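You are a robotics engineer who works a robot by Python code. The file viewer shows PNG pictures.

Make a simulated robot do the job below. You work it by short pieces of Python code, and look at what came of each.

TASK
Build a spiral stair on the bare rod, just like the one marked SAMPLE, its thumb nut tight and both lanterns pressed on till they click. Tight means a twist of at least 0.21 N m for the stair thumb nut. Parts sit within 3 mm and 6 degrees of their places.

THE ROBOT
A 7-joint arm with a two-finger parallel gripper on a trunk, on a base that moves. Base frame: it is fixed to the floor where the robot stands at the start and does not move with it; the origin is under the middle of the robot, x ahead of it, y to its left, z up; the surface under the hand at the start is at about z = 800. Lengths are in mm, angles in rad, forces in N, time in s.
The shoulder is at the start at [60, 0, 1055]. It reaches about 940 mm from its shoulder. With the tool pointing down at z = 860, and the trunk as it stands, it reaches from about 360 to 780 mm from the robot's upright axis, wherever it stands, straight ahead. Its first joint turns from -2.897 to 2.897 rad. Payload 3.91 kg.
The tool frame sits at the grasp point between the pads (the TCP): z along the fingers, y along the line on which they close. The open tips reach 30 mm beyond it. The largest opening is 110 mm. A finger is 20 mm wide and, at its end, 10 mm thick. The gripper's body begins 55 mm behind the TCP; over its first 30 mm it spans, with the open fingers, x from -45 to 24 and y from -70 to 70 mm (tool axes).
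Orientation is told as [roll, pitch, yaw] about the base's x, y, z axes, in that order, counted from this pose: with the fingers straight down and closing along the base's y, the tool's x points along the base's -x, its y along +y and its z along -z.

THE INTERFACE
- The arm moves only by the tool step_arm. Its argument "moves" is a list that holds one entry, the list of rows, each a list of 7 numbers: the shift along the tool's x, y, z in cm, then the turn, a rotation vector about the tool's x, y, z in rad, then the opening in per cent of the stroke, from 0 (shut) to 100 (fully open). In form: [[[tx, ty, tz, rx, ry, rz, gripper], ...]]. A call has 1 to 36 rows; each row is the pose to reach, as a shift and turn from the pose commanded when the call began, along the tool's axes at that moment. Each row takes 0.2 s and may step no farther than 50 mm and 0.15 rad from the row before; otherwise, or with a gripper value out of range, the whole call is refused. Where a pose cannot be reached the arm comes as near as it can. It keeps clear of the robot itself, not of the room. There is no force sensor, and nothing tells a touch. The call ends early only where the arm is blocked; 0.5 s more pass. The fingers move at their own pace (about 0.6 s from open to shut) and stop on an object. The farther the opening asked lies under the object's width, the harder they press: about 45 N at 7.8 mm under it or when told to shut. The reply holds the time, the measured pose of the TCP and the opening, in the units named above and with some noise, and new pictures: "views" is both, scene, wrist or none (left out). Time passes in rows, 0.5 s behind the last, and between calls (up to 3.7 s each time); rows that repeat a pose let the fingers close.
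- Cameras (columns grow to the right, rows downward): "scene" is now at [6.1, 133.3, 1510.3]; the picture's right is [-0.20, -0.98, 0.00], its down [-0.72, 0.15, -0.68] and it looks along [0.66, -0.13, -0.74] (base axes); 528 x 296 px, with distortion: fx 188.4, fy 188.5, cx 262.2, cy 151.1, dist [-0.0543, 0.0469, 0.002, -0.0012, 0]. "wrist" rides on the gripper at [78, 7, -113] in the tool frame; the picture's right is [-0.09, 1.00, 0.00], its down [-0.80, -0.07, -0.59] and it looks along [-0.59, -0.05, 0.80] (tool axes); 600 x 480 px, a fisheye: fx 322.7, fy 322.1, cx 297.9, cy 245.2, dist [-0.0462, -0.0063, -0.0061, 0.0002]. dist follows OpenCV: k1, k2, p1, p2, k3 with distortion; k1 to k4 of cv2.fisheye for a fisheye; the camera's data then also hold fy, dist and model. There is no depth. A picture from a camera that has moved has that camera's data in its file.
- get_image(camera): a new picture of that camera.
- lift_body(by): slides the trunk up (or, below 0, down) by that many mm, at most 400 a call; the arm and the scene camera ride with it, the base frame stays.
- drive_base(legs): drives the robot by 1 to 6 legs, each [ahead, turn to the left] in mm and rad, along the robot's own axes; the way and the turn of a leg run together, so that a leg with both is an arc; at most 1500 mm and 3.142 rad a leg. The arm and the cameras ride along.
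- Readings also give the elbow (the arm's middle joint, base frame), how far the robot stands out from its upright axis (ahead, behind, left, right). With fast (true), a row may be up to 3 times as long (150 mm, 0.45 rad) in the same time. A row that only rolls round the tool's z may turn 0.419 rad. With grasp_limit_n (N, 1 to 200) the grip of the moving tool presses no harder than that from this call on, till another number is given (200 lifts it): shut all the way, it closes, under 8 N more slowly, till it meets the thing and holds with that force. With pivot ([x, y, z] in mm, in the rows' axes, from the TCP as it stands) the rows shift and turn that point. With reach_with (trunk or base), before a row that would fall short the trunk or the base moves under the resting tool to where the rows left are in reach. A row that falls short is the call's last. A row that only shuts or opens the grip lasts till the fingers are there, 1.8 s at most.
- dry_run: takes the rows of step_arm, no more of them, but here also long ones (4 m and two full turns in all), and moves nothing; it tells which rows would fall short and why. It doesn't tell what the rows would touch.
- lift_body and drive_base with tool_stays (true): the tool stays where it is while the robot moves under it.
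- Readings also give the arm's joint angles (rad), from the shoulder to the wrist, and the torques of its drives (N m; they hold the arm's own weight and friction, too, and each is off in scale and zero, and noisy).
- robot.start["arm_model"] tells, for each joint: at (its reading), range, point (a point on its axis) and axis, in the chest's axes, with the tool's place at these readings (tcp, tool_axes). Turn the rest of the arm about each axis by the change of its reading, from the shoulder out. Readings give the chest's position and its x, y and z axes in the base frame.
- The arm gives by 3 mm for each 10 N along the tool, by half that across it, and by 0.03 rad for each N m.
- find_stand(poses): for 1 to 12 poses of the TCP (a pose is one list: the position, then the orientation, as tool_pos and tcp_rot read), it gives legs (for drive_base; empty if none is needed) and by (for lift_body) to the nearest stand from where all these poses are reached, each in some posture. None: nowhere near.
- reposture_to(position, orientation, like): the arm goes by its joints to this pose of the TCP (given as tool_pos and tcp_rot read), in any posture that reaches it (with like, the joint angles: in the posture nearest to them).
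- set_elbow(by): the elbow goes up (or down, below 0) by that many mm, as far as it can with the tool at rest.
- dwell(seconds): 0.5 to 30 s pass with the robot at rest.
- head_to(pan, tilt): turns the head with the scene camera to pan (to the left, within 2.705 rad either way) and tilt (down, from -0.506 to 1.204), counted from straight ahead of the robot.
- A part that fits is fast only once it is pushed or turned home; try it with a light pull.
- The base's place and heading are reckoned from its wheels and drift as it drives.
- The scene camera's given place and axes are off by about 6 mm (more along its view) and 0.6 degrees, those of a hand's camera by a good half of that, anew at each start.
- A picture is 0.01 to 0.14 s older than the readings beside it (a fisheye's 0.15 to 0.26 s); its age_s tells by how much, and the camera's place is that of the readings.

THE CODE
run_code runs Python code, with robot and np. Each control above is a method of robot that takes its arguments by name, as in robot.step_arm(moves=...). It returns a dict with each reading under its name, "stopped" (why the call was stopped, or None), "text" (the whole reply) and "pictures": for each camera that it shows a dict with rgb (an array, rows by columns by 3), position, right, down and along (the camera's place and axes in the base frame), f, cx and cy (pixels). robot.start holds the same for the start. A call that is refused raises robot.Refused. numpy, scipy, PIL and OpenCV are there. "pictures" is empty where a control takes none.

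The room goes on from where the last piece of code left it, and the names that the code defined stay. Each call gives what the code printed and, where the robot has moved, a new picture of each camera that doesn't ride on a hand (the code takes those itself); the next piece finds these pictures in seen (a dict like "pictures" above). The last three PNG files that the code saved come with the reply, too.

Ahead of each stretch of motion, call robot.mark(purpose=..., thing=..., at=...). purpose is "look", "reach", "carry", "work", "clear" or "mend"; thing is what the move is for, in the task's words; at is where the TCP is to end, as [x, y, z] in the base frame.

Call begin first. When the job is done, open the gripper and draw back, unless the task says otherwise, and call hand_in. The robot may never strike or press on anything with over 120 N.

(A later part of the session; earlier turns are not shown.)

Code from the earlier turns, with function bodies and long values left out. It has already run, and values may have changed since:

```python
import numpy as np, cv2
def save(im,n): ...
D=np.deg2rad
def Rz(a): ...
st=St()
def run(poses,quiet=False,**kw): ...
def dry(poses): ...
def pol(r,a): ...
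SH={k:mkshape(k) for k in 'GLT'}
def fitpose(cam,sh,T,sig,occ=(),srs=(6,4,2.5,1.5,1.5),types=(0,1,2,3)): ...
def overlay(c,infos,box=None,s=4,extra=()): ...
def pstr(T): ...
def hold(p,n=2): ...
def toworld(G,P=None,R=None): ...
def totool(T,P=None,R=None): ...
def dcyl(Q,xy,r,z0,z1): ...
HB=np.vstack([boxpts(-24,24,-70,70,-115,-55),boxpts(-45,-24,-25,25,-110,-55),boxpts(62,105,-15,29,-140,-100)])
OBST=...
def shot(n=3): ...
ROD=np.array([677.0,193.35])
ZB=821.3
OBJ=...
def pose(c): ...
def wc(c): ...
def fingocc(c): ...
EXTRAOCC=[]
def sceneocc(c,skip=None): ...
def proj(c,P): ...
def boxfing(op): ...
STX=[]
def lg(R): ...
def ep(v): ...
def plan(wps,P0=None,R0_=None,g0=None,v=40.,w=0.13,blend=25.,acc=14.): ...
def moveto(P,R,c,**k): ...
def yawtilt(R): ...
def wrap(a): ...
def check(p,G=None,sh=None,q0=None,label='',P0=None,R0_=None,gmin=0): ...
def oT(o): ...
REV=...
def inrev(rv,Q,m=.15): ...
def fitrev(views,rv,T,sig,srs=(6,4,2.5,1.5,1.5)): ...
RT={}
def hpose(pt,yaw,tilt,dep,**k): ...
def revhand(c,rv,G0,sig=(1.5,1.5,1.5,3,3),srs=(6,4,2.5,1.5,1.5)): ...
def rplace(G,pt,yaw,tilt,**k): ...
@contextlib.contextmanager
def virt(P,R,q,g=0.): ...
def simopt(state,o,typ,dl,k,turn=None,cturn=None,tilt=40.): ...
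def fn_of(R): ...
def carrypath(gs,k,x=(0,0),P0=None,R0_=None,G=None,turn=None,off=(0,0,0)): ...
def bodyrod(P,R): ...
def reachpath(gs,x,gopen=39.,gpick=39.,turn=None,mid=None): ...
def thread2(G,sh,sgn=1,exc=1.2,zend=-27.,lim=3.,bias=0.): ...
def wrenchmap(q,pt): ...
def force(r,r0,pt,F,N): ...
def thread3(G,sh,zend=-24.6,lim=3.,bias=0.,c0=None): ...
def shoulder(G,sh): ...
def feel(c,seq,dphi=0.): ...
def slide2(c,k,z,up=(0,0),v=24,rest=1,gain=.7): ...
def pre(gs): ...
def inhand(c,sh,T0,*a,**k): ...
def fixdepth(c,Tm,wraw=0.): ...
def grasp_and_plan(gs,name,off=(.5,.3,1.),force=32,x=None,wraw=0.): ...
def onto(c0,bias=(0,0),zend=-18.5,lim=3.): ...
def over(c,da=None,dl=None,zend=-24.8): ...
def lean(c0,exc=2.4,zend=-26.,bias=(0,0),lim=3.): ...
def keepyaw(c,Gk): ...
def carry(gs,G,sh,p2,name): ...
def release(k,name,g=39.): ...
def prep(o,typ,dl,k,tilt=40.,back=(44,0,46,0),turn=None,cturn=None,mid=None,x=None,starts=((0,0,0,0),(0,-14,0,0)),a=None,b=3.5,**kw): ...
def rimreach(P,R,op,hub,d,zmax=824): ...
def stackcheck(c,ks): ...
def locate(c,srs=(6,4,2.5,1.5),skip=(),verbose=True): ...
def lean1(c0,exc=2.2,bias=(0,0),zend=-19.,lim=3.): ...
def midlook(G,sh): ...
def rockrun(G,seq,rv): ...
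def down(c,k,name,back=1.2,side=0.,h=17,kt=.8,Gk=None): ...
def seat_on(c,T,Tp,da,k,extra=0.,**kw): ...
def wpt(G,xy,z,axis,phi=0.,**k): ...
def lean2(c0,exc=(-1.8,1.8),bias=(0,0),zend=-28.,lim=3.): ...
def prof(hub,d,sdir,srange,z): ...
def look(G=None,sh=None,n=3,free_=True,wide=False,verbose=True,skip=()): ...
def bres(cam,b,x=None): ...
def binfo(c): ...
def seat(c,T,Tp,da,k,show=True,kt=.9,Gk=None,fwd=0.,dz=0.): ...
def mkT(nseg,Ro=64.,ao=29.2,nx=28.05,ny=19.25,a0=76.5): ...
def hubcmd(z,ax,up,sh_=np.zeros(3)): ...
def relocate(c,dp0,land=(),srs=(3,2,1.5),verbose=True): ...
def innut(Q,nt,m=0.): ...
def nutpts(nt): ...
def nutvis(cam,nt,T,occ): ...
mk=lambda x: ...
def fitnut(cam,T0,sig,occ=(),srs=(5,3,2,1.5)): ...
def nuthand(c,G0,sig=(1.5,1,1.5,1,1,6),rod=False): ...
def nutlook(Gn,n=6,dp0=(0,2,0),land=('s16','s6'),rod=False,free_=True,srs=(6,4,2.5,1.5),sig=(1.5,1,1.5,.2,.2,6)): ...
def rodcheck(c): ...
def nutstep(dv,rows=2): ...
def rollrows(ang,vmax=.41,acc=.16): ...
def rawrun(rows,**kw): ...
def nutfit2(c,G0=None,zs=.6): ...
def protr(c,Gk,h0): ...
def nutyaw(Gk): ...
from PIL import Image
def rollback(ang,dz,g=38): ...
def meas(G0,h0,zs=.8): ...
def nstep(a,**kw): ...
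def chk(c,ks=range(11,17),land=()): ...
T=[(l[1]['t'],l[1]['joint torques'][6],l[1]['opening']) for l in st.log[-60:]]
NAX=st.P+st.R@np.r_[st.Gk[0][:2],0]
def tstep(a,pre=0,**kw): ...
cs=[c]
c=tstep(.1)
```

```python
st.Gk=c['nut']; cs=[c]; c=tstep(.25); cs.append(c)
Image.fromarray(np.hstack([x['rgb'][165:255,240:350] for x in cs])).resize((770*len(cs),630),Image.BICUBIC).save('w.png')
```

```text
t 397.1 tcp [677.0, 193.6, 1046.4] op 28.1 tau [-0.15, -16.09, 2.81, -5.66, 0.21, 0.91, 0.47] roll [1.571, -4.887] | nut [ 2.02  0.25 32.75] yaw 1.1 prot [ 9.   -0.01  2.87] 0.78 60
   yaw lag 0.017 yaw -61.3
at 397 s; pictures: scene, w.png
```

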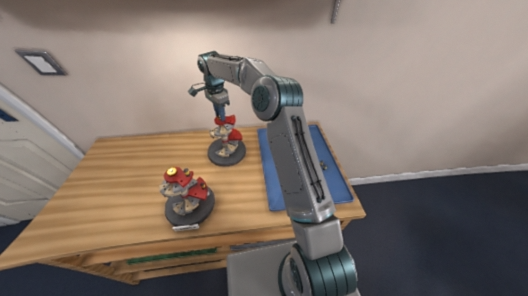

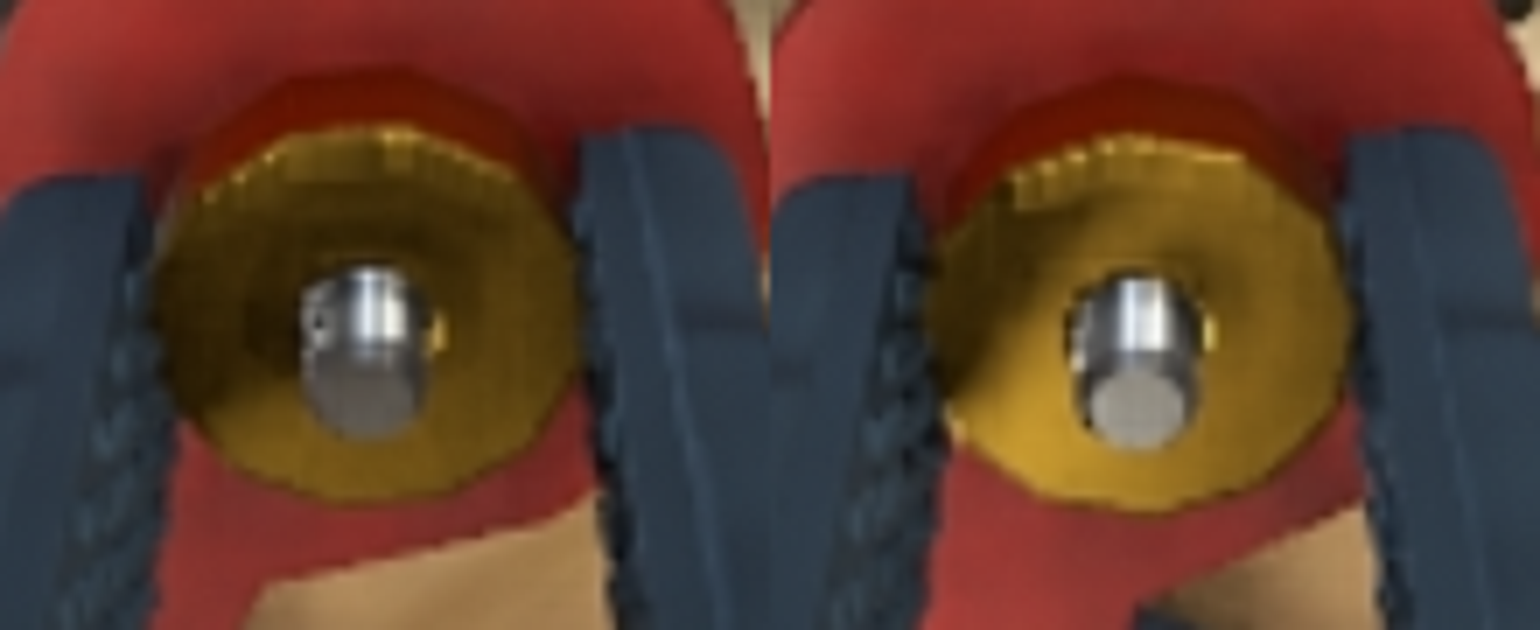

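```python
print(HB.min(0),HB.max(0),len(HB)); print(OBST); print(STX); print(EXTRAOCC); print({k:(v if k!='poly' else v.round(1).tolist()) for k,v in SH['L'].items() if k in('poly','lamp','hole','holes','peg')}); print(SH.keys()); print(OBJ['s16']['sh'],SH[OBJ['s16']['sh']].get('lamp'))
```

```text
[ -45.  -70. -140.] [105.  70. -55.] 1506
{'sample': [(array([406.3, 364. ]), 97, 800, 822), (array([406.3, 364. ]), 32, 800, 1037), (array([388.14038001, 399.64026097]), 30, 821, 833), (array([372.75317728, 385.7855614 ]), 30, 833, 845), (array([366.35481861, 366.09343825]), 30, 845, 857), (array([370.65973903, 345.84038001]), 30, 857, 869), (array([384.5144386 , 330.45317728]), 30, 869, 881), (array([398.64547945, 309.53525622]), 38, 881, 893), (array([417.73514299, 310.20188196]), 38, 881, 893), (array([435.44555953, 317.35735471]), 38, 881, 893), (array([415.44020076, 289.55903863]), 8, 881, 931), (array([439.84682272, 342.2144386 ]), 30, 893, 905), (array([446.24518139, 361.90656175]), 30, 905, 917), (array([441.94026097, 382.15961999]), 30, 917, 929), (array([428.0855614 , 397.54682272]), 30, 929, 941), (array([408.39343825, 403.94518139]), 30, 941, 953), (array([388.14038001, 399.64026097]), 30, 953, 965), (array([372.75317728, 385.7855614 ]), 30, 965, 977), (array([366.35481861, 366.09343825]), 30, 977, 989), (array([370.65973903, 345.84038001]), 30, 989, 1001), (array([384.5144386 , 330.45317728]), 30, 1001, 1053)], 'rod': [(array([675.77525003, 194.0456796 ]), 4, 800, np.float64(1036.7307650671362))], 'post': [(array([ 470.95252522, -254.78761953]), 8, 800, 841), (array([ 497.0920255 , -249.53150763]), 8, 800, 841)]}
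[(array([720.86951793, 134.38986269]), 10, np.float64(821.3807650671362), np.float64(881.3807650671362))]
[(-1, 101.9, <function cylocc.<locals>.<lambda> at 0x7ffa51882f20>), (107.69999999999999, 1000000000.0, <function cylocc.<locals>.<lambda> at 0x7ffa51899260>)]
{'poly': [[66.8, -54.1], [77.3, -37.7], [83.8, -19.3], [86.0, 0.0], [83.8, 19.3], [77.3, 37.7], [66.8, 54.1], [14.4, 13.9], [2.2, 15.8], [-3.8, 15.5], [-9.3, 13.0], [-13.5, 8.6], [-15.7, 3.0], [-15.7, -3.0], [-13.5, -8.6], [-9.3, -13.0], [-3.8, -15.5], [2.2, -15.8], [14.4, -13.9]], 'holes': [(array([0., 0.]), 4.6), (array([ 39.83716857, -23.        ]), 3.5)], 'peg': array([39.83716857, 23.        ]), 'lamp': array([73.59462026, -7.73510628])}
dict_keys(['G', 'L', 'T', 'N'])
T [51.04461354  9.92206776]
at 397 s; pictures: none, as the robot has not moved
```

```python
import cv2
def dprism(Q,T,poly,z0=0,z1=12):
    L=(Q-T[0])@T[1]; pc=poly.astype(np.float32); d=np.array([max(0,-cv2.pointPolygonTest(pc,(float(a),float(b)),True)) for a,b in L[:,:2]]); dz=np.maximum(0,np.maximum(z0-L[:,2],L[:,2]-z1)); return np.hypot(d,dz)
def stackclear(P,R,op):
    out={}
    for n_,Q in (('fing',boxfing(op)@R.T+P),('body',HB@R.T+P)):
        for k in range(5,17):
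            o='s%d'%k; T=(np.r_[ROD,ZB+12*(k-1)],Rz(D(OBJ[o]['x'][3]))); d=dprism(Q,T,SH[OBJ[o]['sh']]['poly']).min()
            if d<40: out[n_,o]=round(float(d),1)
        out[n_,'nut']=round(float(dcyl(Q,ROD,15,1013,1037).min()),1)
    return out
print(SH['T']['poly'].round(1).tolist())
PEG={'lo':np.r_[ROD+pol(74,294.7),ZB+72],'hi':np.r_[ROD+pol(52,271.3),ZB+191.5]}
LT=32; 
def lgrip(foot,yaw,tilt=LT,x0=5,zc=9,**k): return hpose(np.array(foot)+[0,0,zc+x0/np.sin(D(tilt))],yaw,tilt,x0/np.tan(D(tilt)),**k)
for yaw,t in ((115,30),(115,35),(130,32),(100,35),(115,40)):
    w=lgrip(PEG['lo'],yaw,t); print(yaw,t,w['P'].round(1),stackclear(w['P'],w['R'],34))
A=RT['lampA'][0]
wA=lgrip(A,11,34); 
p=plan([dict(P=st.P+[0,0,42],g=42,v=22,b=14),dict(P=wA['P']+[-12,-2,55],R=wA['R'],g=33)],g0=42)
q=check(p,label='to tray')
with virt(p[-1][0],p[-1][1],q,33):
    p2=plan([dict(wA,g=33)]); q2=check(p2,label='down')
for yaw in (100,115,130):
  with virt(wA['P'],wA['R'],q2,0):
    wp=lgrip(PEG['lo']+[0,0,25],yaw,34); p3=plan([dict(P=wA['P']+[0,0,60],v=25),dict(P=wp['P']+np.r_[-pol(60,yaw),15],R=wp['R']),dict(wp,v=25)]); q3=check(p3,label='carry %d'%yaw,gmin=16)
```

```text
[[55.9, -31.2], [60.3, -21.3], [63.1, -10.8], [64.0, -0.0], [63.1, 10.8], [60.3, 21.3], [55.9, 31.2], [28.0, 19.2], [7.0, 29.2], [-5.0, 29.6], [-16.1, 25.3], [-24.7, 17.0], [-29.4, 6.0], [-29.4, -6.0], [-24.7, -17.0], [-16.1, -25.3], [-5.0, -29.6], [7.0, -29.2], [28.0, -19.2]]
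115 30 [711.2 117.1 930.9] {('fing', 's5'): 25.3, ('fing', 's6'): 6.5, ('fing', 's7'): 7.0, ('fing', 's8'): 35.9, ('fing', 'nut'): 92.7, ('body', 's15'): 35.0, ('body', 's16'): 9.5, ('body', 'nut'): 59.4}
115 35 [712.2 114.9 929.8] {('fing', 's5'): 25.3, ('fing', 's6'): 6.1, ('fing', 's7'): 8.3, ('fing', 's8'): 36.5, ('fing', 'nut'): 98.0, ('body', 's16'): 18.1, ('body', 'nut'): 67.9}
130 32 [714.2 117.9 930.5] {('fing', 's5'): 27.7, ('fing', 's6'): 6.4, ('fing', 's7'): 4.8, ('fing', 's8'): 32.4, ('fing', 'nut'): 91.5, ('body', 's16'): 14.1, ('body', 'nut'): 60.2}
100 35 [709.  113.9 929.8] {('fing', 's5'): 22.8, ('fing', 's6'): 6.1, ('fing', 's7'): 13.9, ('fing', 'nut'): 94.8, ('body', 's15'): 36.0, ('body', 's16'): 15.4, ('body', 'nut'): 65.5}
115 40 [713.2 112.8 928.6] {('fing', 's5'): 25.2, ('fing', 's6'): 5.8, ('fing', 's7'): 9.6, ('fing', 's8'): 37.2, ('fing', 'nut'): 102.5, ('body', 's16'): 26.7, ('body', 'nut'): 76.5}
to tray 18 rows; end q [ 1.61  0.78  0.99  2.22 -0.85  0.15 -0.25] max step 0.20 ik err 0.6 limit margin 0.31 (j4) {}
     fing-rod 19 19 21 12 14 47 80 . . . . . . . . . . .
     fing-stack 0 10 28 25 12 3 21 57 93 . . . . . . . . .
down 5 rows; end q [ 1.39  0.81  0.73  2.19 -0.89 -0.02 -0.22] max step 0.09 ik err 0.1 limit margin 0.34 (j4) {}
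     fing-post 25 15 10 10 10
     fing-tray 38 25 5 -8 -11
carry 100 19 rows; end q [ 0.49  1.37  1.41  1.04 -0.75  1.35 -1.29] max step 0.19 ik err 0.6 limit margin 0.37 (j4) {'arm-wall': (47, 15), 'hand-wall': (51, 15)}
     fing-post 0 0 3 23 34 45 74 . . . . . . . . . . . .
     fing-tray -11 0 21 41 52 58 63 69 75 81 87 92 98 . . . . . .
     body-stack . . . . . . . . . . . . . . 82 64 40 20 13
carry 115 22 rows; end q [ 0.36  1.41  1.42  0.79 -0.76  1.59 -1.58] max step 0.27 ik err 1.1 limit margin 0.28 (j6) {'arm-wall': (4, 18), 'wrist-wall': (19, 18), 'hand-wall': (22, 18)}
     fing-post 0 0 1 20 32 38 57 84 . . . . . . . . . . . . . .
     fing-tray -11 -1 18 38 50 55 60 65 69 74 79 83 88 93 98 . . . . . . .
     body-stack . . . . . . . . . . . . . . . . 94 83 67 45 26 19
carry 130 24 rows; end q [ 0.12  1.41  1.21  0.36 -0.64  1.86 -1.97] max step 0.51 ik err 23.2 limit margin 0.10 (j6) {'arm-wall': (-7, 18), 'wrist-wall': (8, 18), 'hand-wall': (10, 20)}
     fing-stack . . . . . . . . . . . . . . . 98 82 71 63 59 50 34 26 23
     fing-post 0 0 1 21 32 36 52 76 . . . . . . . . . . . . . . . .
     fing-tray -11 -1 19 39 50 54 58 62 67 71 75 79 83 87 92 96 . . . . . . . .
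     body-stack . . . . . . . . . . . . . . . . . . 91 85 72 49 30 24
at 397 s; pictures: none, as the robot has not moved
```

```python
LT=35
wA=lgrip(A,11,LT)
hov=dict(P=wA['P']+[-12,-2,48],R=wA['R'],g=33)
pv=st.P+[0,0,42]; f=.27; Rm=st.R@ep(f*lg(st.R.T@wA['R']))
p=plan([dict(P=pv,g=42,v=24,b=16),dict(P=np.r_[pv[:2]+f*(hov['P']-pv)[:2],1068],R=Rm,g=40,b=45),hov],g0=42)
q=check(p,label='to tray')
p=[(st.P,st.R,42)]+p
dry(p)
ok=min(st.chk['fing-stack'][2:])>=15 and min(st.chk['fing-rod'])>=12; print(ok)
if ok:
    robot.mark(purpose='clear',thing='stair thumb nut',at=list(pv.round(1)))
    st.plan=p
```

```text
to tray 19 rows; end q [ 1.59  0.78  0.96  2.23 -0.83  0.11 -0.28] max step 0.18 ik err 0.5 limit margin 0.30 (j4) {}
     fing-rod 19 19 20 19 21 48 84 . . . . . . . . . . . .
     fing-stack 0 9 27 33 28 24 29 57 91 . . . . . . . . . .
     fing-post . . . . . . . . . . . . . 94 64 41 28 23 23
every row is in reach
True
at 397 s; pictures: scene
```

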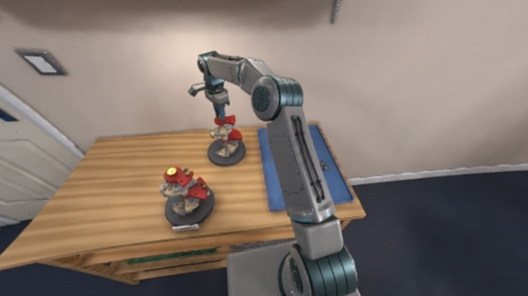

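```python
robot.mark(purpose='clear',thing='stair thumb nut',at=list(st.P.round(1)))
r=run(p[:1],quiet=True,grasp_limit_n=200); cN=shot(4); print(r['opening'],r['joint torques'])
robot.mark(purpose='reach',thing='lantern',at=list(wA['P'].round(1)))
r=run(p[1:])
c=shot(4); c['free']=True
Image.fromarray(c['rgb']).resize((1200,960),Image.BICUBIC).save('w.png'); Image.fromarray(cN['rgb']).resize((1200,960),Image.BICUBIC).save('w2.png')
```

```text
46.0 [-0.81, -16.04, 3.41, -6.59, 0.13, 0.23, -0.02]
t 402.0 pos [ 445.6 -258.8  889.5] err [-0.5  0.2  0.8] rot err [-0.02 -0.13 -0.15] open 36.6 stopped None
   q [1.59, 0.78, 0.955, 2.229, -0.805, 0.106, -0.304] tau [-0.28, -10.23, 7.02, -3.22, 0.08, -0.77, -0.06] chest [0.4, -0.0, 1055.5]
at 402 s; pictures: scene, w.png, w2.png
```

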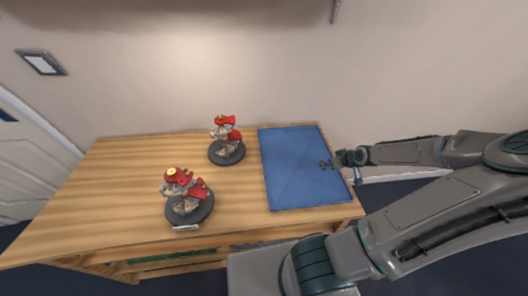

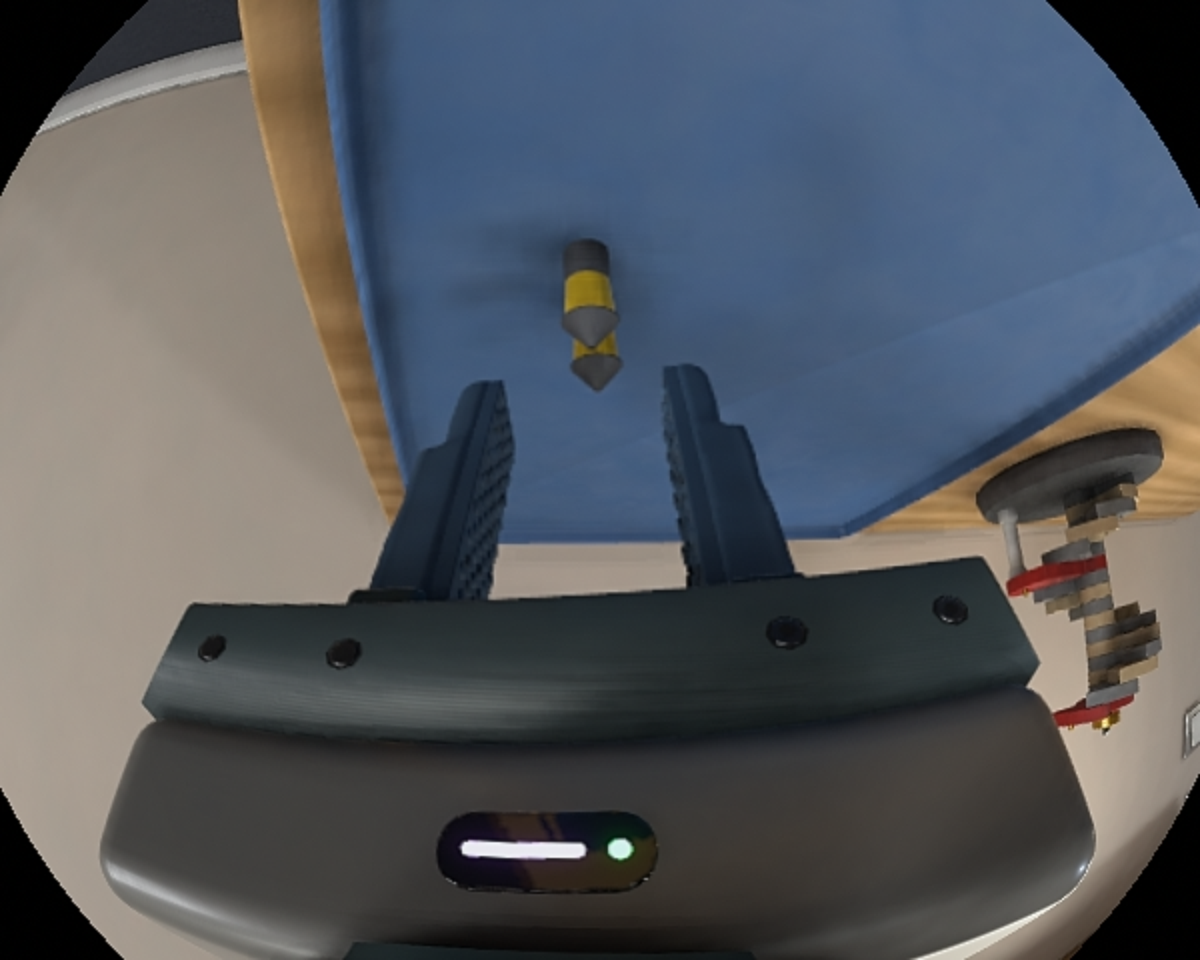

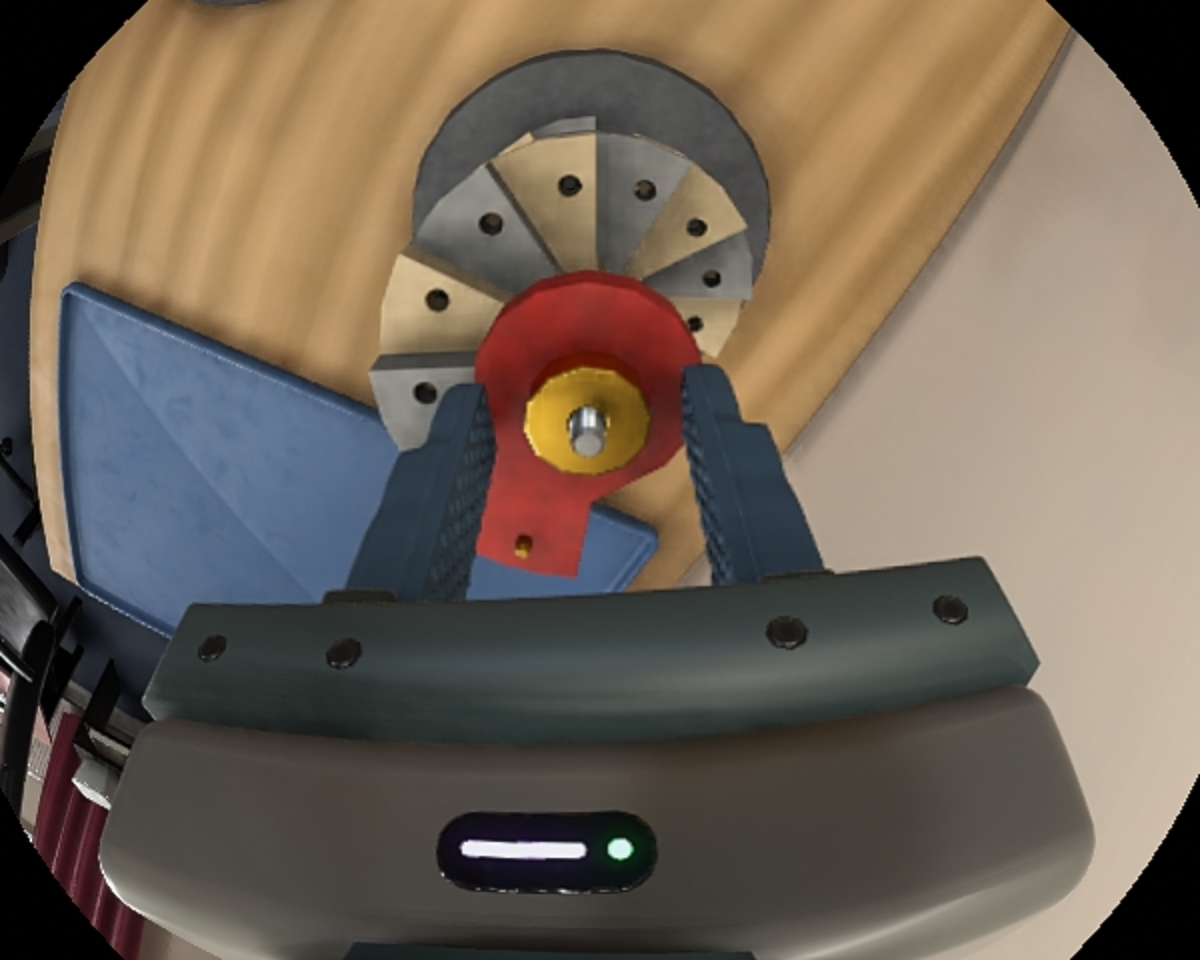

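```python
c['dp']=np.zeros(6); cam=wc(c); P,R=pose(c); print(P.round(2),(P-st.P).round(2))
TA,ii=fitrev([(cam,[])],REV['lamp'],(RT['lampA'][0],np.eye(3)),(4,4,.7,.2,.2))
print(TA[0].round(2),(TA[0]-RT['lampA'][0]).round(2),ii[0]['n'],ii[0]['inl'],ii[0]['sd'].round(2))
TB,ib=fitrev([(cam,[lambda W:inrev(REV['lamp'],W-TA[0])])],REV['lamp'],(RT['lampB'][0]+TA[0]-RT['lampA'][0],np.eye(3)),(4,4,.7,.2,.2))
print(TB[0].round(2),(TB[0]-RT['lampB'][0]).round(2),ib[0]['n'],ib[0]['inl'])
save(overlay(c,ii+ib,s=9),'w.png')
Image.fromarray(c['rgb']).crop((470,200,600,380)).rotate(180).resize((780,1080),Image.BICUBIC).save('w2.png')
```

```text
[ 445.86 -259.23  888.68] [-0.25 -0.19 -0.05]
[ 473.44 -252.26  804.29] [2.45 2.28 0.01] 198 0.96 [0.5  0.09 0.39 0.16 0.19]
[ 499.16 -247.29  804.42] [2.14 2.29 0.28] 108 0.97
at 402 s; pictures: w.png, w2.png
```

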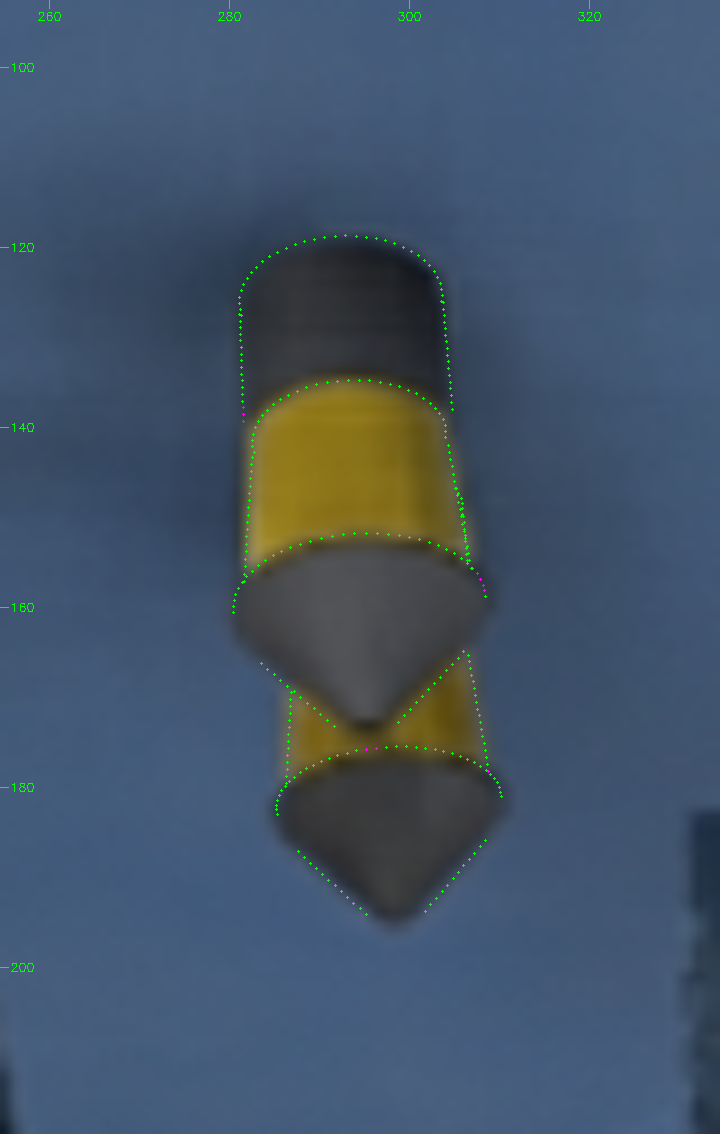

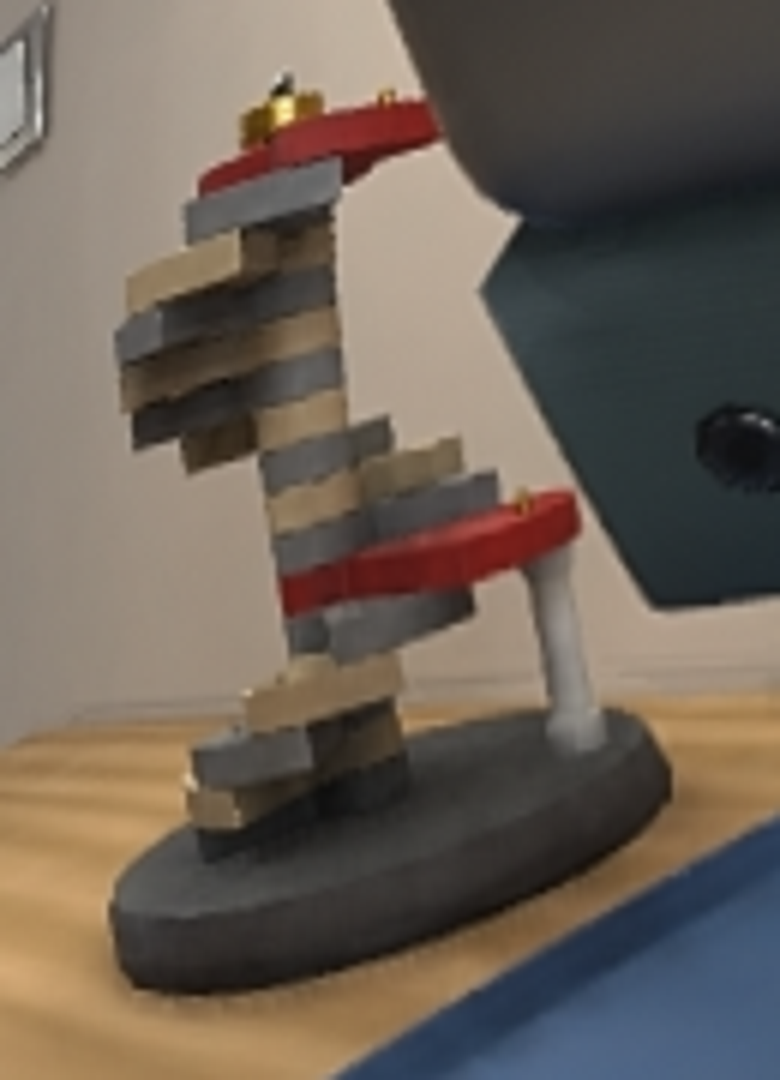

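```python
w=lgrip(TA[0],11,LT,zc=10); w=moveto(w['P'],w['R'],c,g=30,v=22); w['R']=st.R
p=plan([w]); check(p,label='down')
robot.mark(purpose='reach',thing='lantern',at=list(w['P'].round(1)))
r=run(p)
c0=c; c=shot(4); c['free']=True; c['dp']=np.zeros(6)
G0=totool(TA,*pose(c)); Gk,i=revhand(c,REV['lamp'],G0,sig=(1.5,1.5,1.,.3,.3)); print('expected',G0[0].round(2),'fit',Gk[0].round(2),i['inl'],i['n'],i['sd'].round(2)); print('nominal',totool((TA[0],np.eye(3)),lgrip(TA[0],11,LT,zc=9)['P'],st.R)[0].round(2))
save(overlay(c,[i],s=8),'w.png')
```

```text
down 4 rows; end q [ 1.39  0.82  0.73  2.2  -0.82 -0.04 -0.29] max step 0.08 ik err 0.1 limit margin 0.34 (j4) {}
     fing-post 18 8 7 6
     fing-tray 29 12 -5 -11
t 403.3 pos [ 461.3 -253.7  841.7] err [ 0.5  0.9 -0.1] rot err [ 0.07 -0.11 -0.2 ] open 33.8 stopped None
   q [1.381, 0.813, 0.73, 2.199, -0.808, -0.044, -0.286] tau [-0.53, -11.55, 6.22, -2.82, 0.05, -0.63, -0.01] chest [0.4, -0.4, 1055.5]
expected [11.35 -0.48 37.8 ] fit [11.44 -1.77 37.23] 0.92 201 [0.4  0.07 0.23 0.17 0.26]
nominal [10.16  0.   37.37]
at 403 s; pictures: scene, w.png
```

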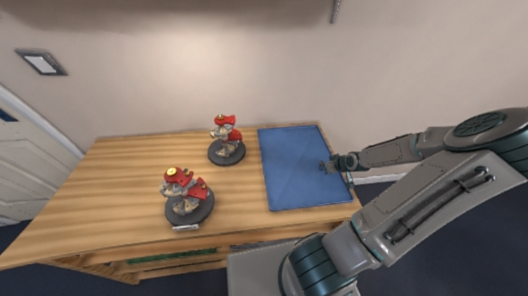

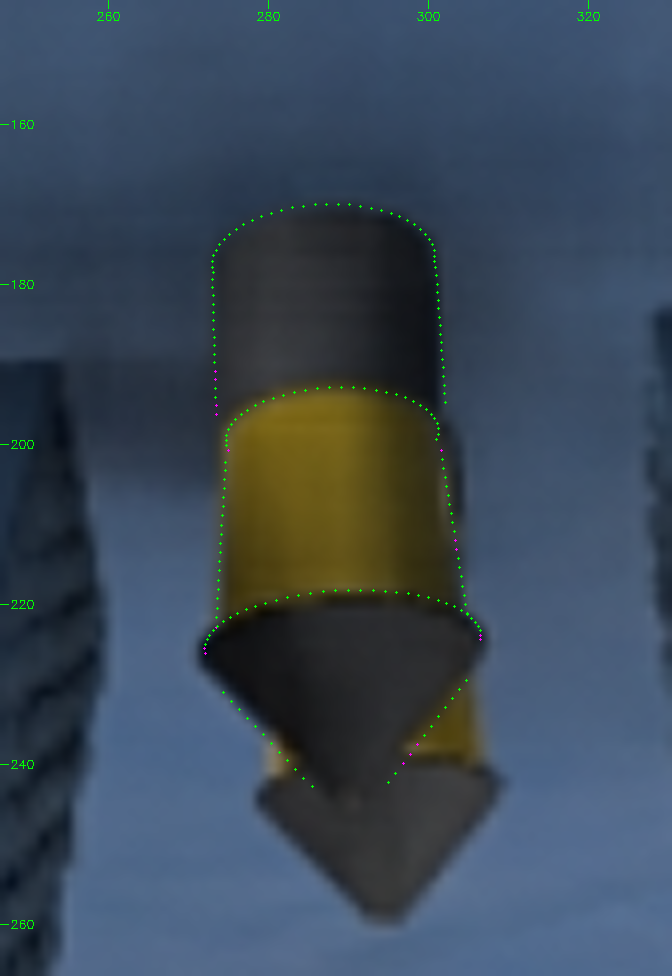

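```python
dv=st.R@np.array([0,-1.4,0])
r=run([(st.P+dv,st.R,24),(st.P+dv,st.R,19),(st.P+dv,st.R,15),(st.P+dv,st.R,0)],grasp_limit_n=30)
c=shot(4); c['free']=False; c['dp']=np.zeros(6)
G0=(np.r_[Gk[0][0],0,Gk[0][2]],Gk[1]); Gl,i=revhand(c,REV['lamp'],G0,sig=(.7,1,.5,3,3)); print('fit',Gl[0].round(2),i['x'].round(2),i['inl'],i['n'],i['sd'].round(2))
save(overlay(c,[i],s=8),'w.png')
```

```text
t 404.3 pos [ 461.4 -254.8  842.2] err [0.3 1.1 0.4] rot err [ 0.07 -0.11 -0.2 ] open 15.3 stopped None
   q [1.386, 0.817, 0.733, 2.196, -0.812, -0.04, -0.288] tau [0.22, -11.06, 6.8, -3.1, -0.03, -0.6, -0.11] chest [0.3, -0.4, 1055.5]
fit [10.99  0.22 37.99] [ 0.75  0.37 -0.37  0.74  0.93] 0.96 201 [0.34 0.08 0.23 0.22 0.52]
at 404 s; pictures: scene, w.png
```

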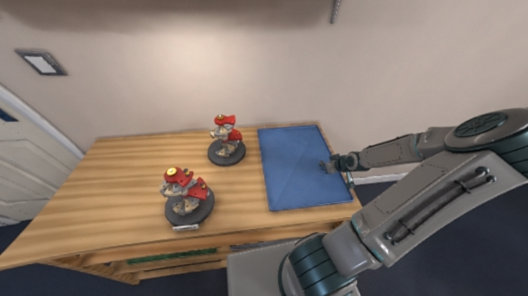

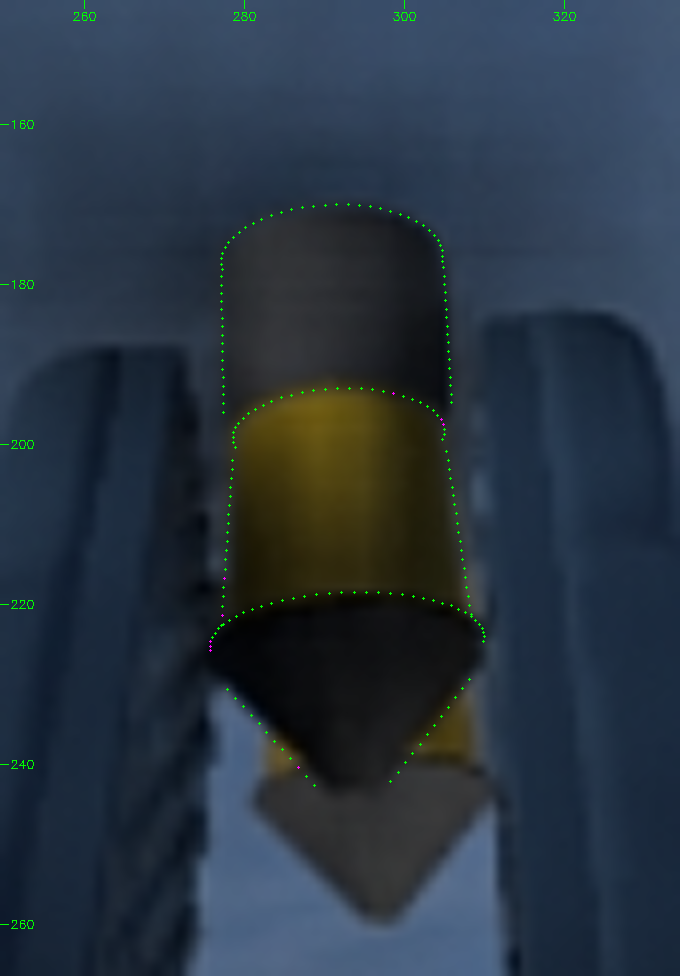

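```python
OBST['post']=[(RT['lampB'][0][:2]+[2,2],8,800,841)]
Gl=(np.array([11.2,.1,37.7]),Gl[1]); st.Gl=Gl
YL=103
wp=rplace(Gl,PEG['lo']+[0,0,19]-[-.5,2.5,.5]+np.r_[-pol(2,YL),0],YL,LT); print(wp['P'].round(1),np.round(yawtilt(wp['R']),1))
f=.88; Rm=st.R@ep(f*lg(st.R.T@wp['R']))
p=plan([dict(P=st.P+[-4,0,52],v=22,b=24),dict(P=wp['P']+[-14,-52,8],R=Rm,b=30),dict(wp,v=22)]); q=check(p,label='carry',gmin=16)
for k in range(len(p)-6,len(p)): print(k,p[k][0].round(1),stackclear(p[k][0],p[k][1],16))
print([round(float((P+R@Gl[0])[2])) for P,R,g in p]); dry(p)
```

```text
[710.3 109.6 949. ] [103.   35.9]
carry 19 rows; end q [ 0.48  1.39  1.41  0.99 -0.72  1.38 -1.38] max step 0.14 ik err 0.4 limit margin 0.36 (j4) {'arm-wall': (49, 18), 'hand-wall': (56, 18)}
     fing-stack . . . . . . . . . . . . 88 62 46 36 25 20 19
     fing-post 7 8 14 25 27 35 64 98 . . . . . . . . . . .
     fing-tray -10 -1 18 34 44 50 55 61 66 72 77 83 88 94 . . . 96 96
     body-stack . . . . . . . . . . . . . 91 69 54 38 25 20
13 [674.4  29.  951.2] {('fing', 'nut'): 147.6, ('body', 'nut'): 145.1}
14 [690.7  52.5 954.7] {('fing', 'nut'): 126.9, ('body', 'nut'): 122.4}
15 [698.9  70.  954.5] {('fing', 'nut'): 113.8, ('body', 'nut'): 106.2}
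16 [704.5  88.1 952.3] {('fing', 's6'): 31.7, ('fing', 'nut'): 101.9, ('body', 'nut'): 89.8}
17 [708.8 104.1 949.8] {('fing', 's6'): 26.1, ('fing', 's7'): 34.4, ('fing', 'nut'): 91.8, ('body', 's16'): 27.7, ('body', 'nut'): 75.6}
18 [710.3 109.6 949. ] {('fing', 's6'): 25.2, ('fing', 's7'): 30.1, ('fing', 'nut'): 88.4, ('body', 's16'): 22.9, ('body', 'nut'): 70.8}
[811, 829, 847, 859, 864, 870, 875, 881, 886, 892, 897, 903, 909, 914, 918, 917, 915, 913, 912]
every row is in reach
at 404 s; pictures: scene
```

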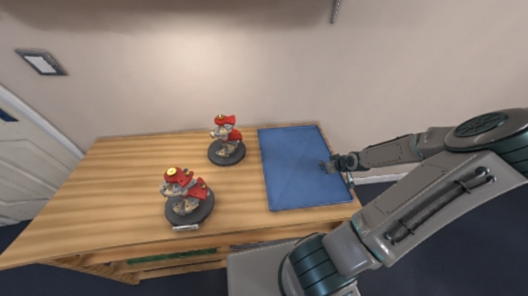

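```python
robot.mark(purpose='carry',thing='lantern',at=list((wp['P']-[0,0,19]).round(1)))
r=run(p); st.r0=r
c=shot(6); c['free']=True
Image.fromarray(c['rgb']).resize((1200,960),Image.BICUBIC).save('w2.png')
Gk,i=revhand(c,REV['lamp'],Gl,sig=(1,1,.5,3,3)); print('fit',Gk[0].round(2),i['x'].round(2),i['inl'],i['n'],i['sd'].round(2))
save(overlay(c,[i],box=(240,110,350,260),s=7),'w.png')
```

```text
t 408.6 pos [710.5 109.2 949.4] err [ 0.2 -0.4  0.4] rot err [-0.03  0.1  -0.29] open 14.8 stopped None
   q [0.48, 1.384, 1.405, 0.988, -0.712, 1.382, -1.379] tau [0.31, -17.26, 11.49, -1.97, 0.47, -0.19, -0.03] chest [0.1, -0.3, 1054.1]
fit [11.13  0.29 38.09] [ 0.24  0.23 -0.28  0.19  0.31] 0.9 200 [0.37 0.08 0.24 0.22 0.54]
at 409 s; pictures: scene, w2.png, w.png
```

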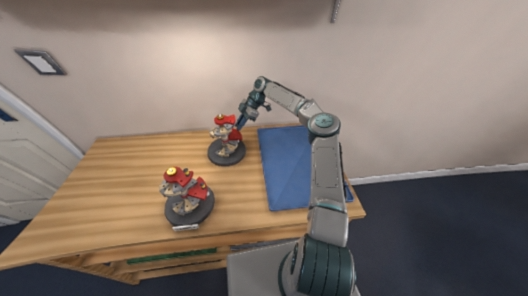

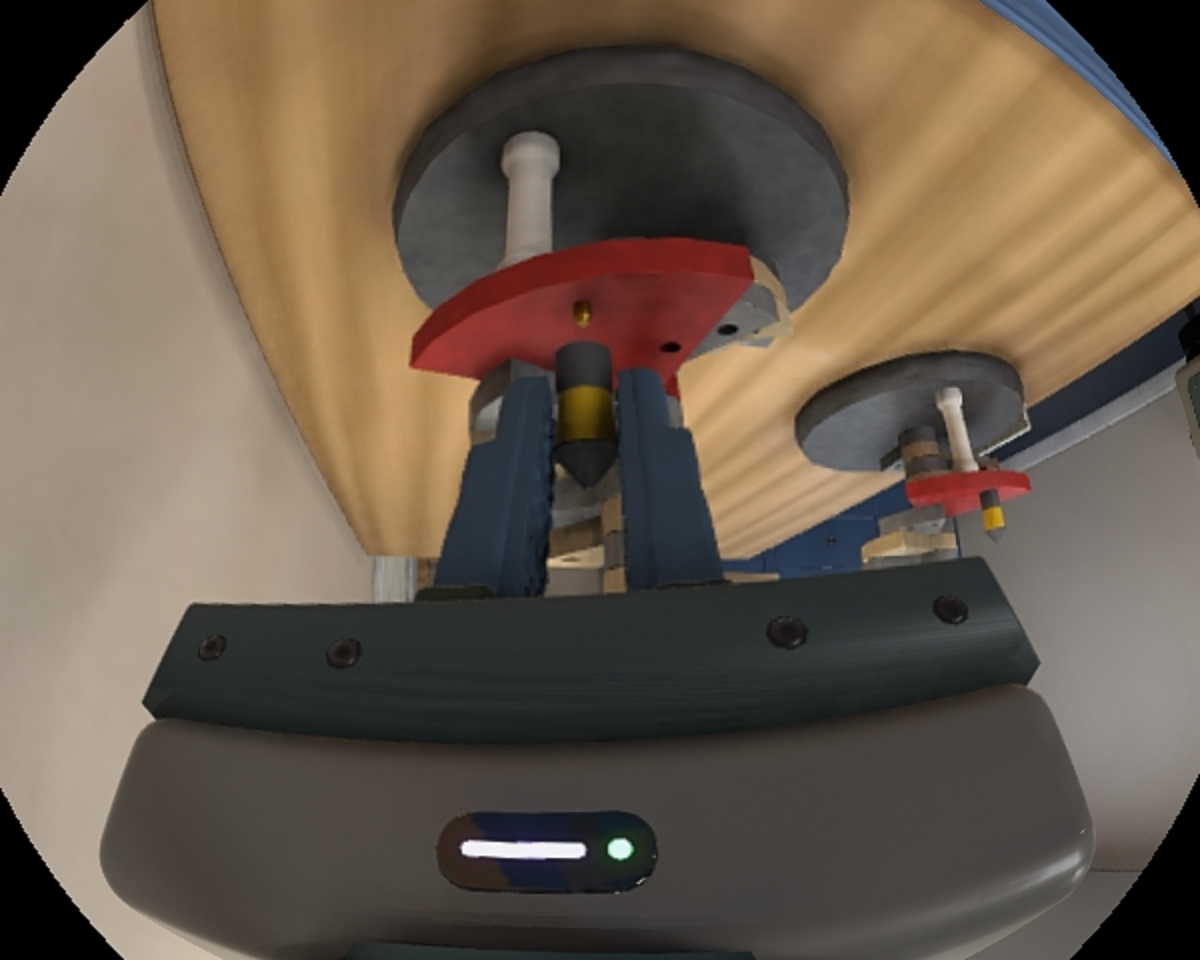

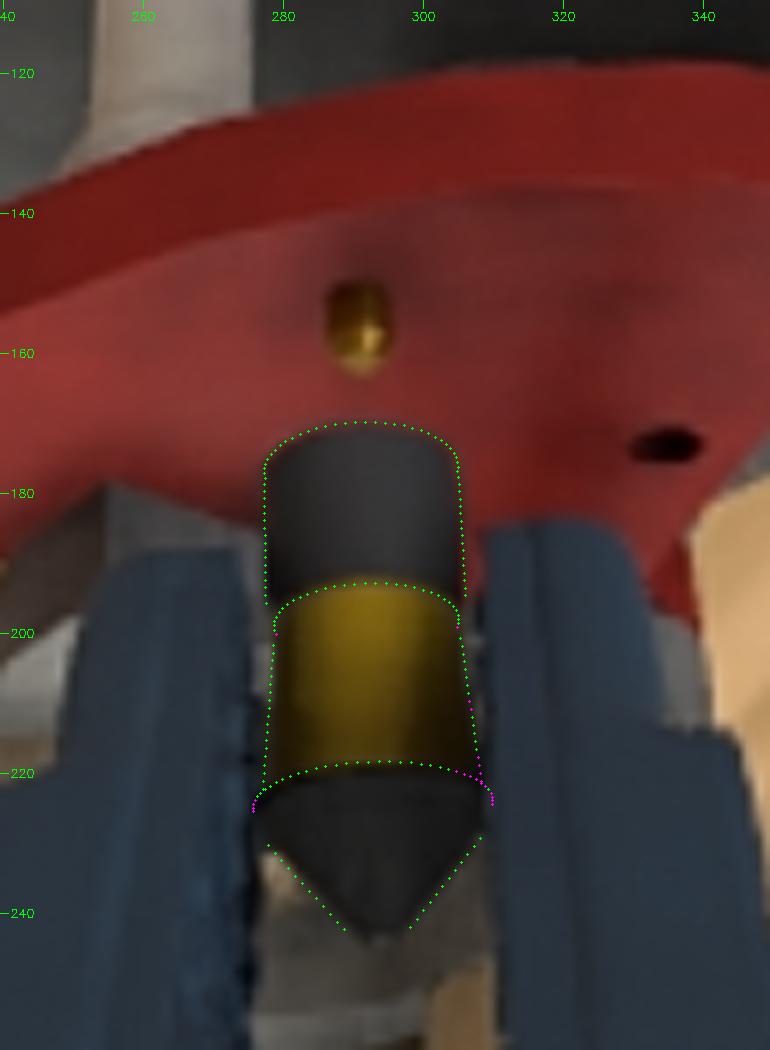

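```python
def lampocc(c,G):
    T=toworld(G,*pose(c)); return lambda W:inrev(dict(REV['lamp'],prof=[(z,r+1) for z,r in REV['lamp']['prof']]),(W-T[0])@T[1])
def peglook(c,G,o,which,dp0=(0,2,0),show=True,srs=(6,4,2.5,1.5)):
    Gk,i=revhand(c,REV['lamp'],G,sig=(.5,.5,.3,3,3)); c['lamp']=Gk; c['held']=None
    relocate(c,dp0,(),srs=srs); P,R=pose(c); cam=wc(c); lo=lampocc(c,Gk)
    T0=oT(o); T0=(np.r_[ROD,ZB+12*(int(o[1:])-1)],Rz(D(OBJ[o]['x'][3])))
    Tl,il=fitpose(cam,SH[OBJ[o]['sh']],T0,[2,2,2,1.,1.,1.5],sceneocc(c,o)+[lo],srs=(5,3,2,1.5))
    pm=Tl[0]+Tl[1]@np.r_[SH[OBJ[o]['sh']]['lamp'],12]
    Tp,ip=fitrev([(cam,[fingocc(c),lo])],REV['peg'],(pm,Tl[1]),(1.5,1.5,.1,.1,.1),srs=(3,2,1.5))
    Tw=toworld(Gk,P,R); F,N=fn_of(R); B=np.array([F,N,[0,0,1.]])
    print('lamp in hand',Gk[0].round(2),i['x'][3:].round(1),i['inl'],'| true-cmd',(P-st.P).round(2))
    print(o,pstr(Tl),il['n'],il['inl'],il['sd'][:3].round(2))
    print('peg model',pm.round(2),'peg fit',Tp[0].round(2),ip[0]['inl'],ip[0]['n'],'| foot-peg FNZ (model)',(B@(Tw[0]-pm)).round(2),'(fit)',(B@(Tw[0]-Tp[0])).round(2),'lamp up FN',np.rad2deg(B[:2]@Tw[1][:,2]).round(1))
    c['peg']=Tp; c['pm']=pm; c['Tw']=Tw; c['Tl']=Tl; c['B_']=B
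    if show:
        save(overlay(c,[il,i]+ip,s=4),'w.png'); uv=proj(cam,pm[None])[0].astype(int); save(overlay(c,[i]+ip,box=(uv[0]-30,uv[1]-20,uv[0]+30,uv[1]+45),s=14),'w2.png')
    return c
c=peglook(c,Gl,'s6','lo')
```

```text
t 408.6 dp [-0.31  0.69 -1.11 -0.04  0.14  0.15] sd [0.22 0.19 0.24] plate:110/0.16 splate:112/0.16 table:211/0.22  
lamp in hand [11.2   0.29 37.9 ] [0.2 0.2] 0.88 | true-cmd [-0.27  0.6  -0.79]
s6 P [676.3  193.04 880.51] axis 300.06 up [-0.52  0.77] 226 0.97 [0.28 0.35 0.16]
peg model [706.36 125.64 893.69] peg fit [706.22 126.   893.68] 1.0 29 | foot-peg FNZ (model) [-2.71 -0.04 17.24] (fit) [-3.09 -0.09 17.25] lamp up FN [ 0.1 -0.5]
at 409 s; pictures: w.png, w2.png
```

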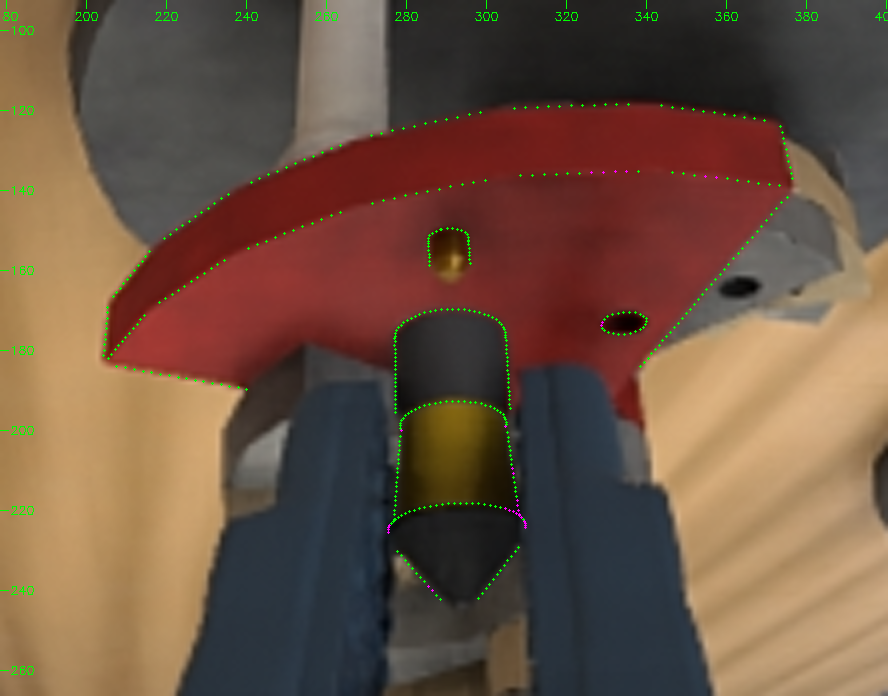

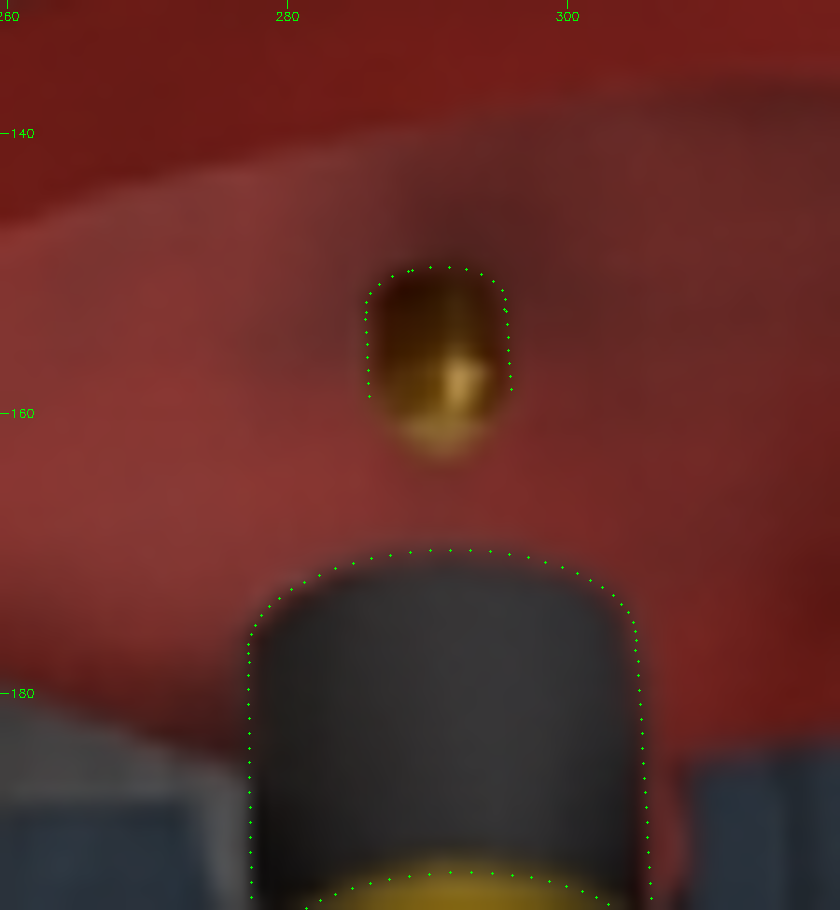

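```python
def lmove(c,f,n,z,rows=2,extra=0,**kw):
    dv=c['B_'].T@np.array([f,n,z]); return run(hold([(st.P+dv*(k+1)/rows,st.R,st.g) for k in range(rows)],extra),quiet=True,**kw)
r=lmove(c,2.7,0,-7.8,rows=3); print(r['tool_pos'],r['joint torques'],r['opening']); st.r0=r
c=shot(6); c['free']=True; c=peglook(c,Gl,'s6','lo',dp0=(-.3,.7,-1),srs=(4,2.5,1.5))
```

```text
[709.5, 111.4, 941.5] [0.03, -16.98, 11.94, -1.97, 0.53, -0.06, -0.07] 14.8
t 409.6 dp [-0.65  1.2   0.34 -0.01  0.1   0.08] sd [0.21 0.18 0.23] plate:109/0.16 splate:111/0.16 table:211/0.21  
lamp in hand [11.12  0.27 37.95] [ 0.1 -0. ] 0.9 | true-cmd [-0.68  1.39  0.4 ]
s6 P [676.36 193.12 880.42] axis 300.06 up [-0.51  0.73] 220 0.97 [0.27 0.34 0.16]
peg model [706.41 125.71 893.54] peg fit [706.33 126.19 893.53] 0.93 29 | foot-peg FNZ (model) [ 0.91  0.19 10.79] (fit) [ 0.42  0.21 10.8 ] lamp up FN [-0.1 -0.3]
at 410 s; pictures: scene, w.png, w2.png
```

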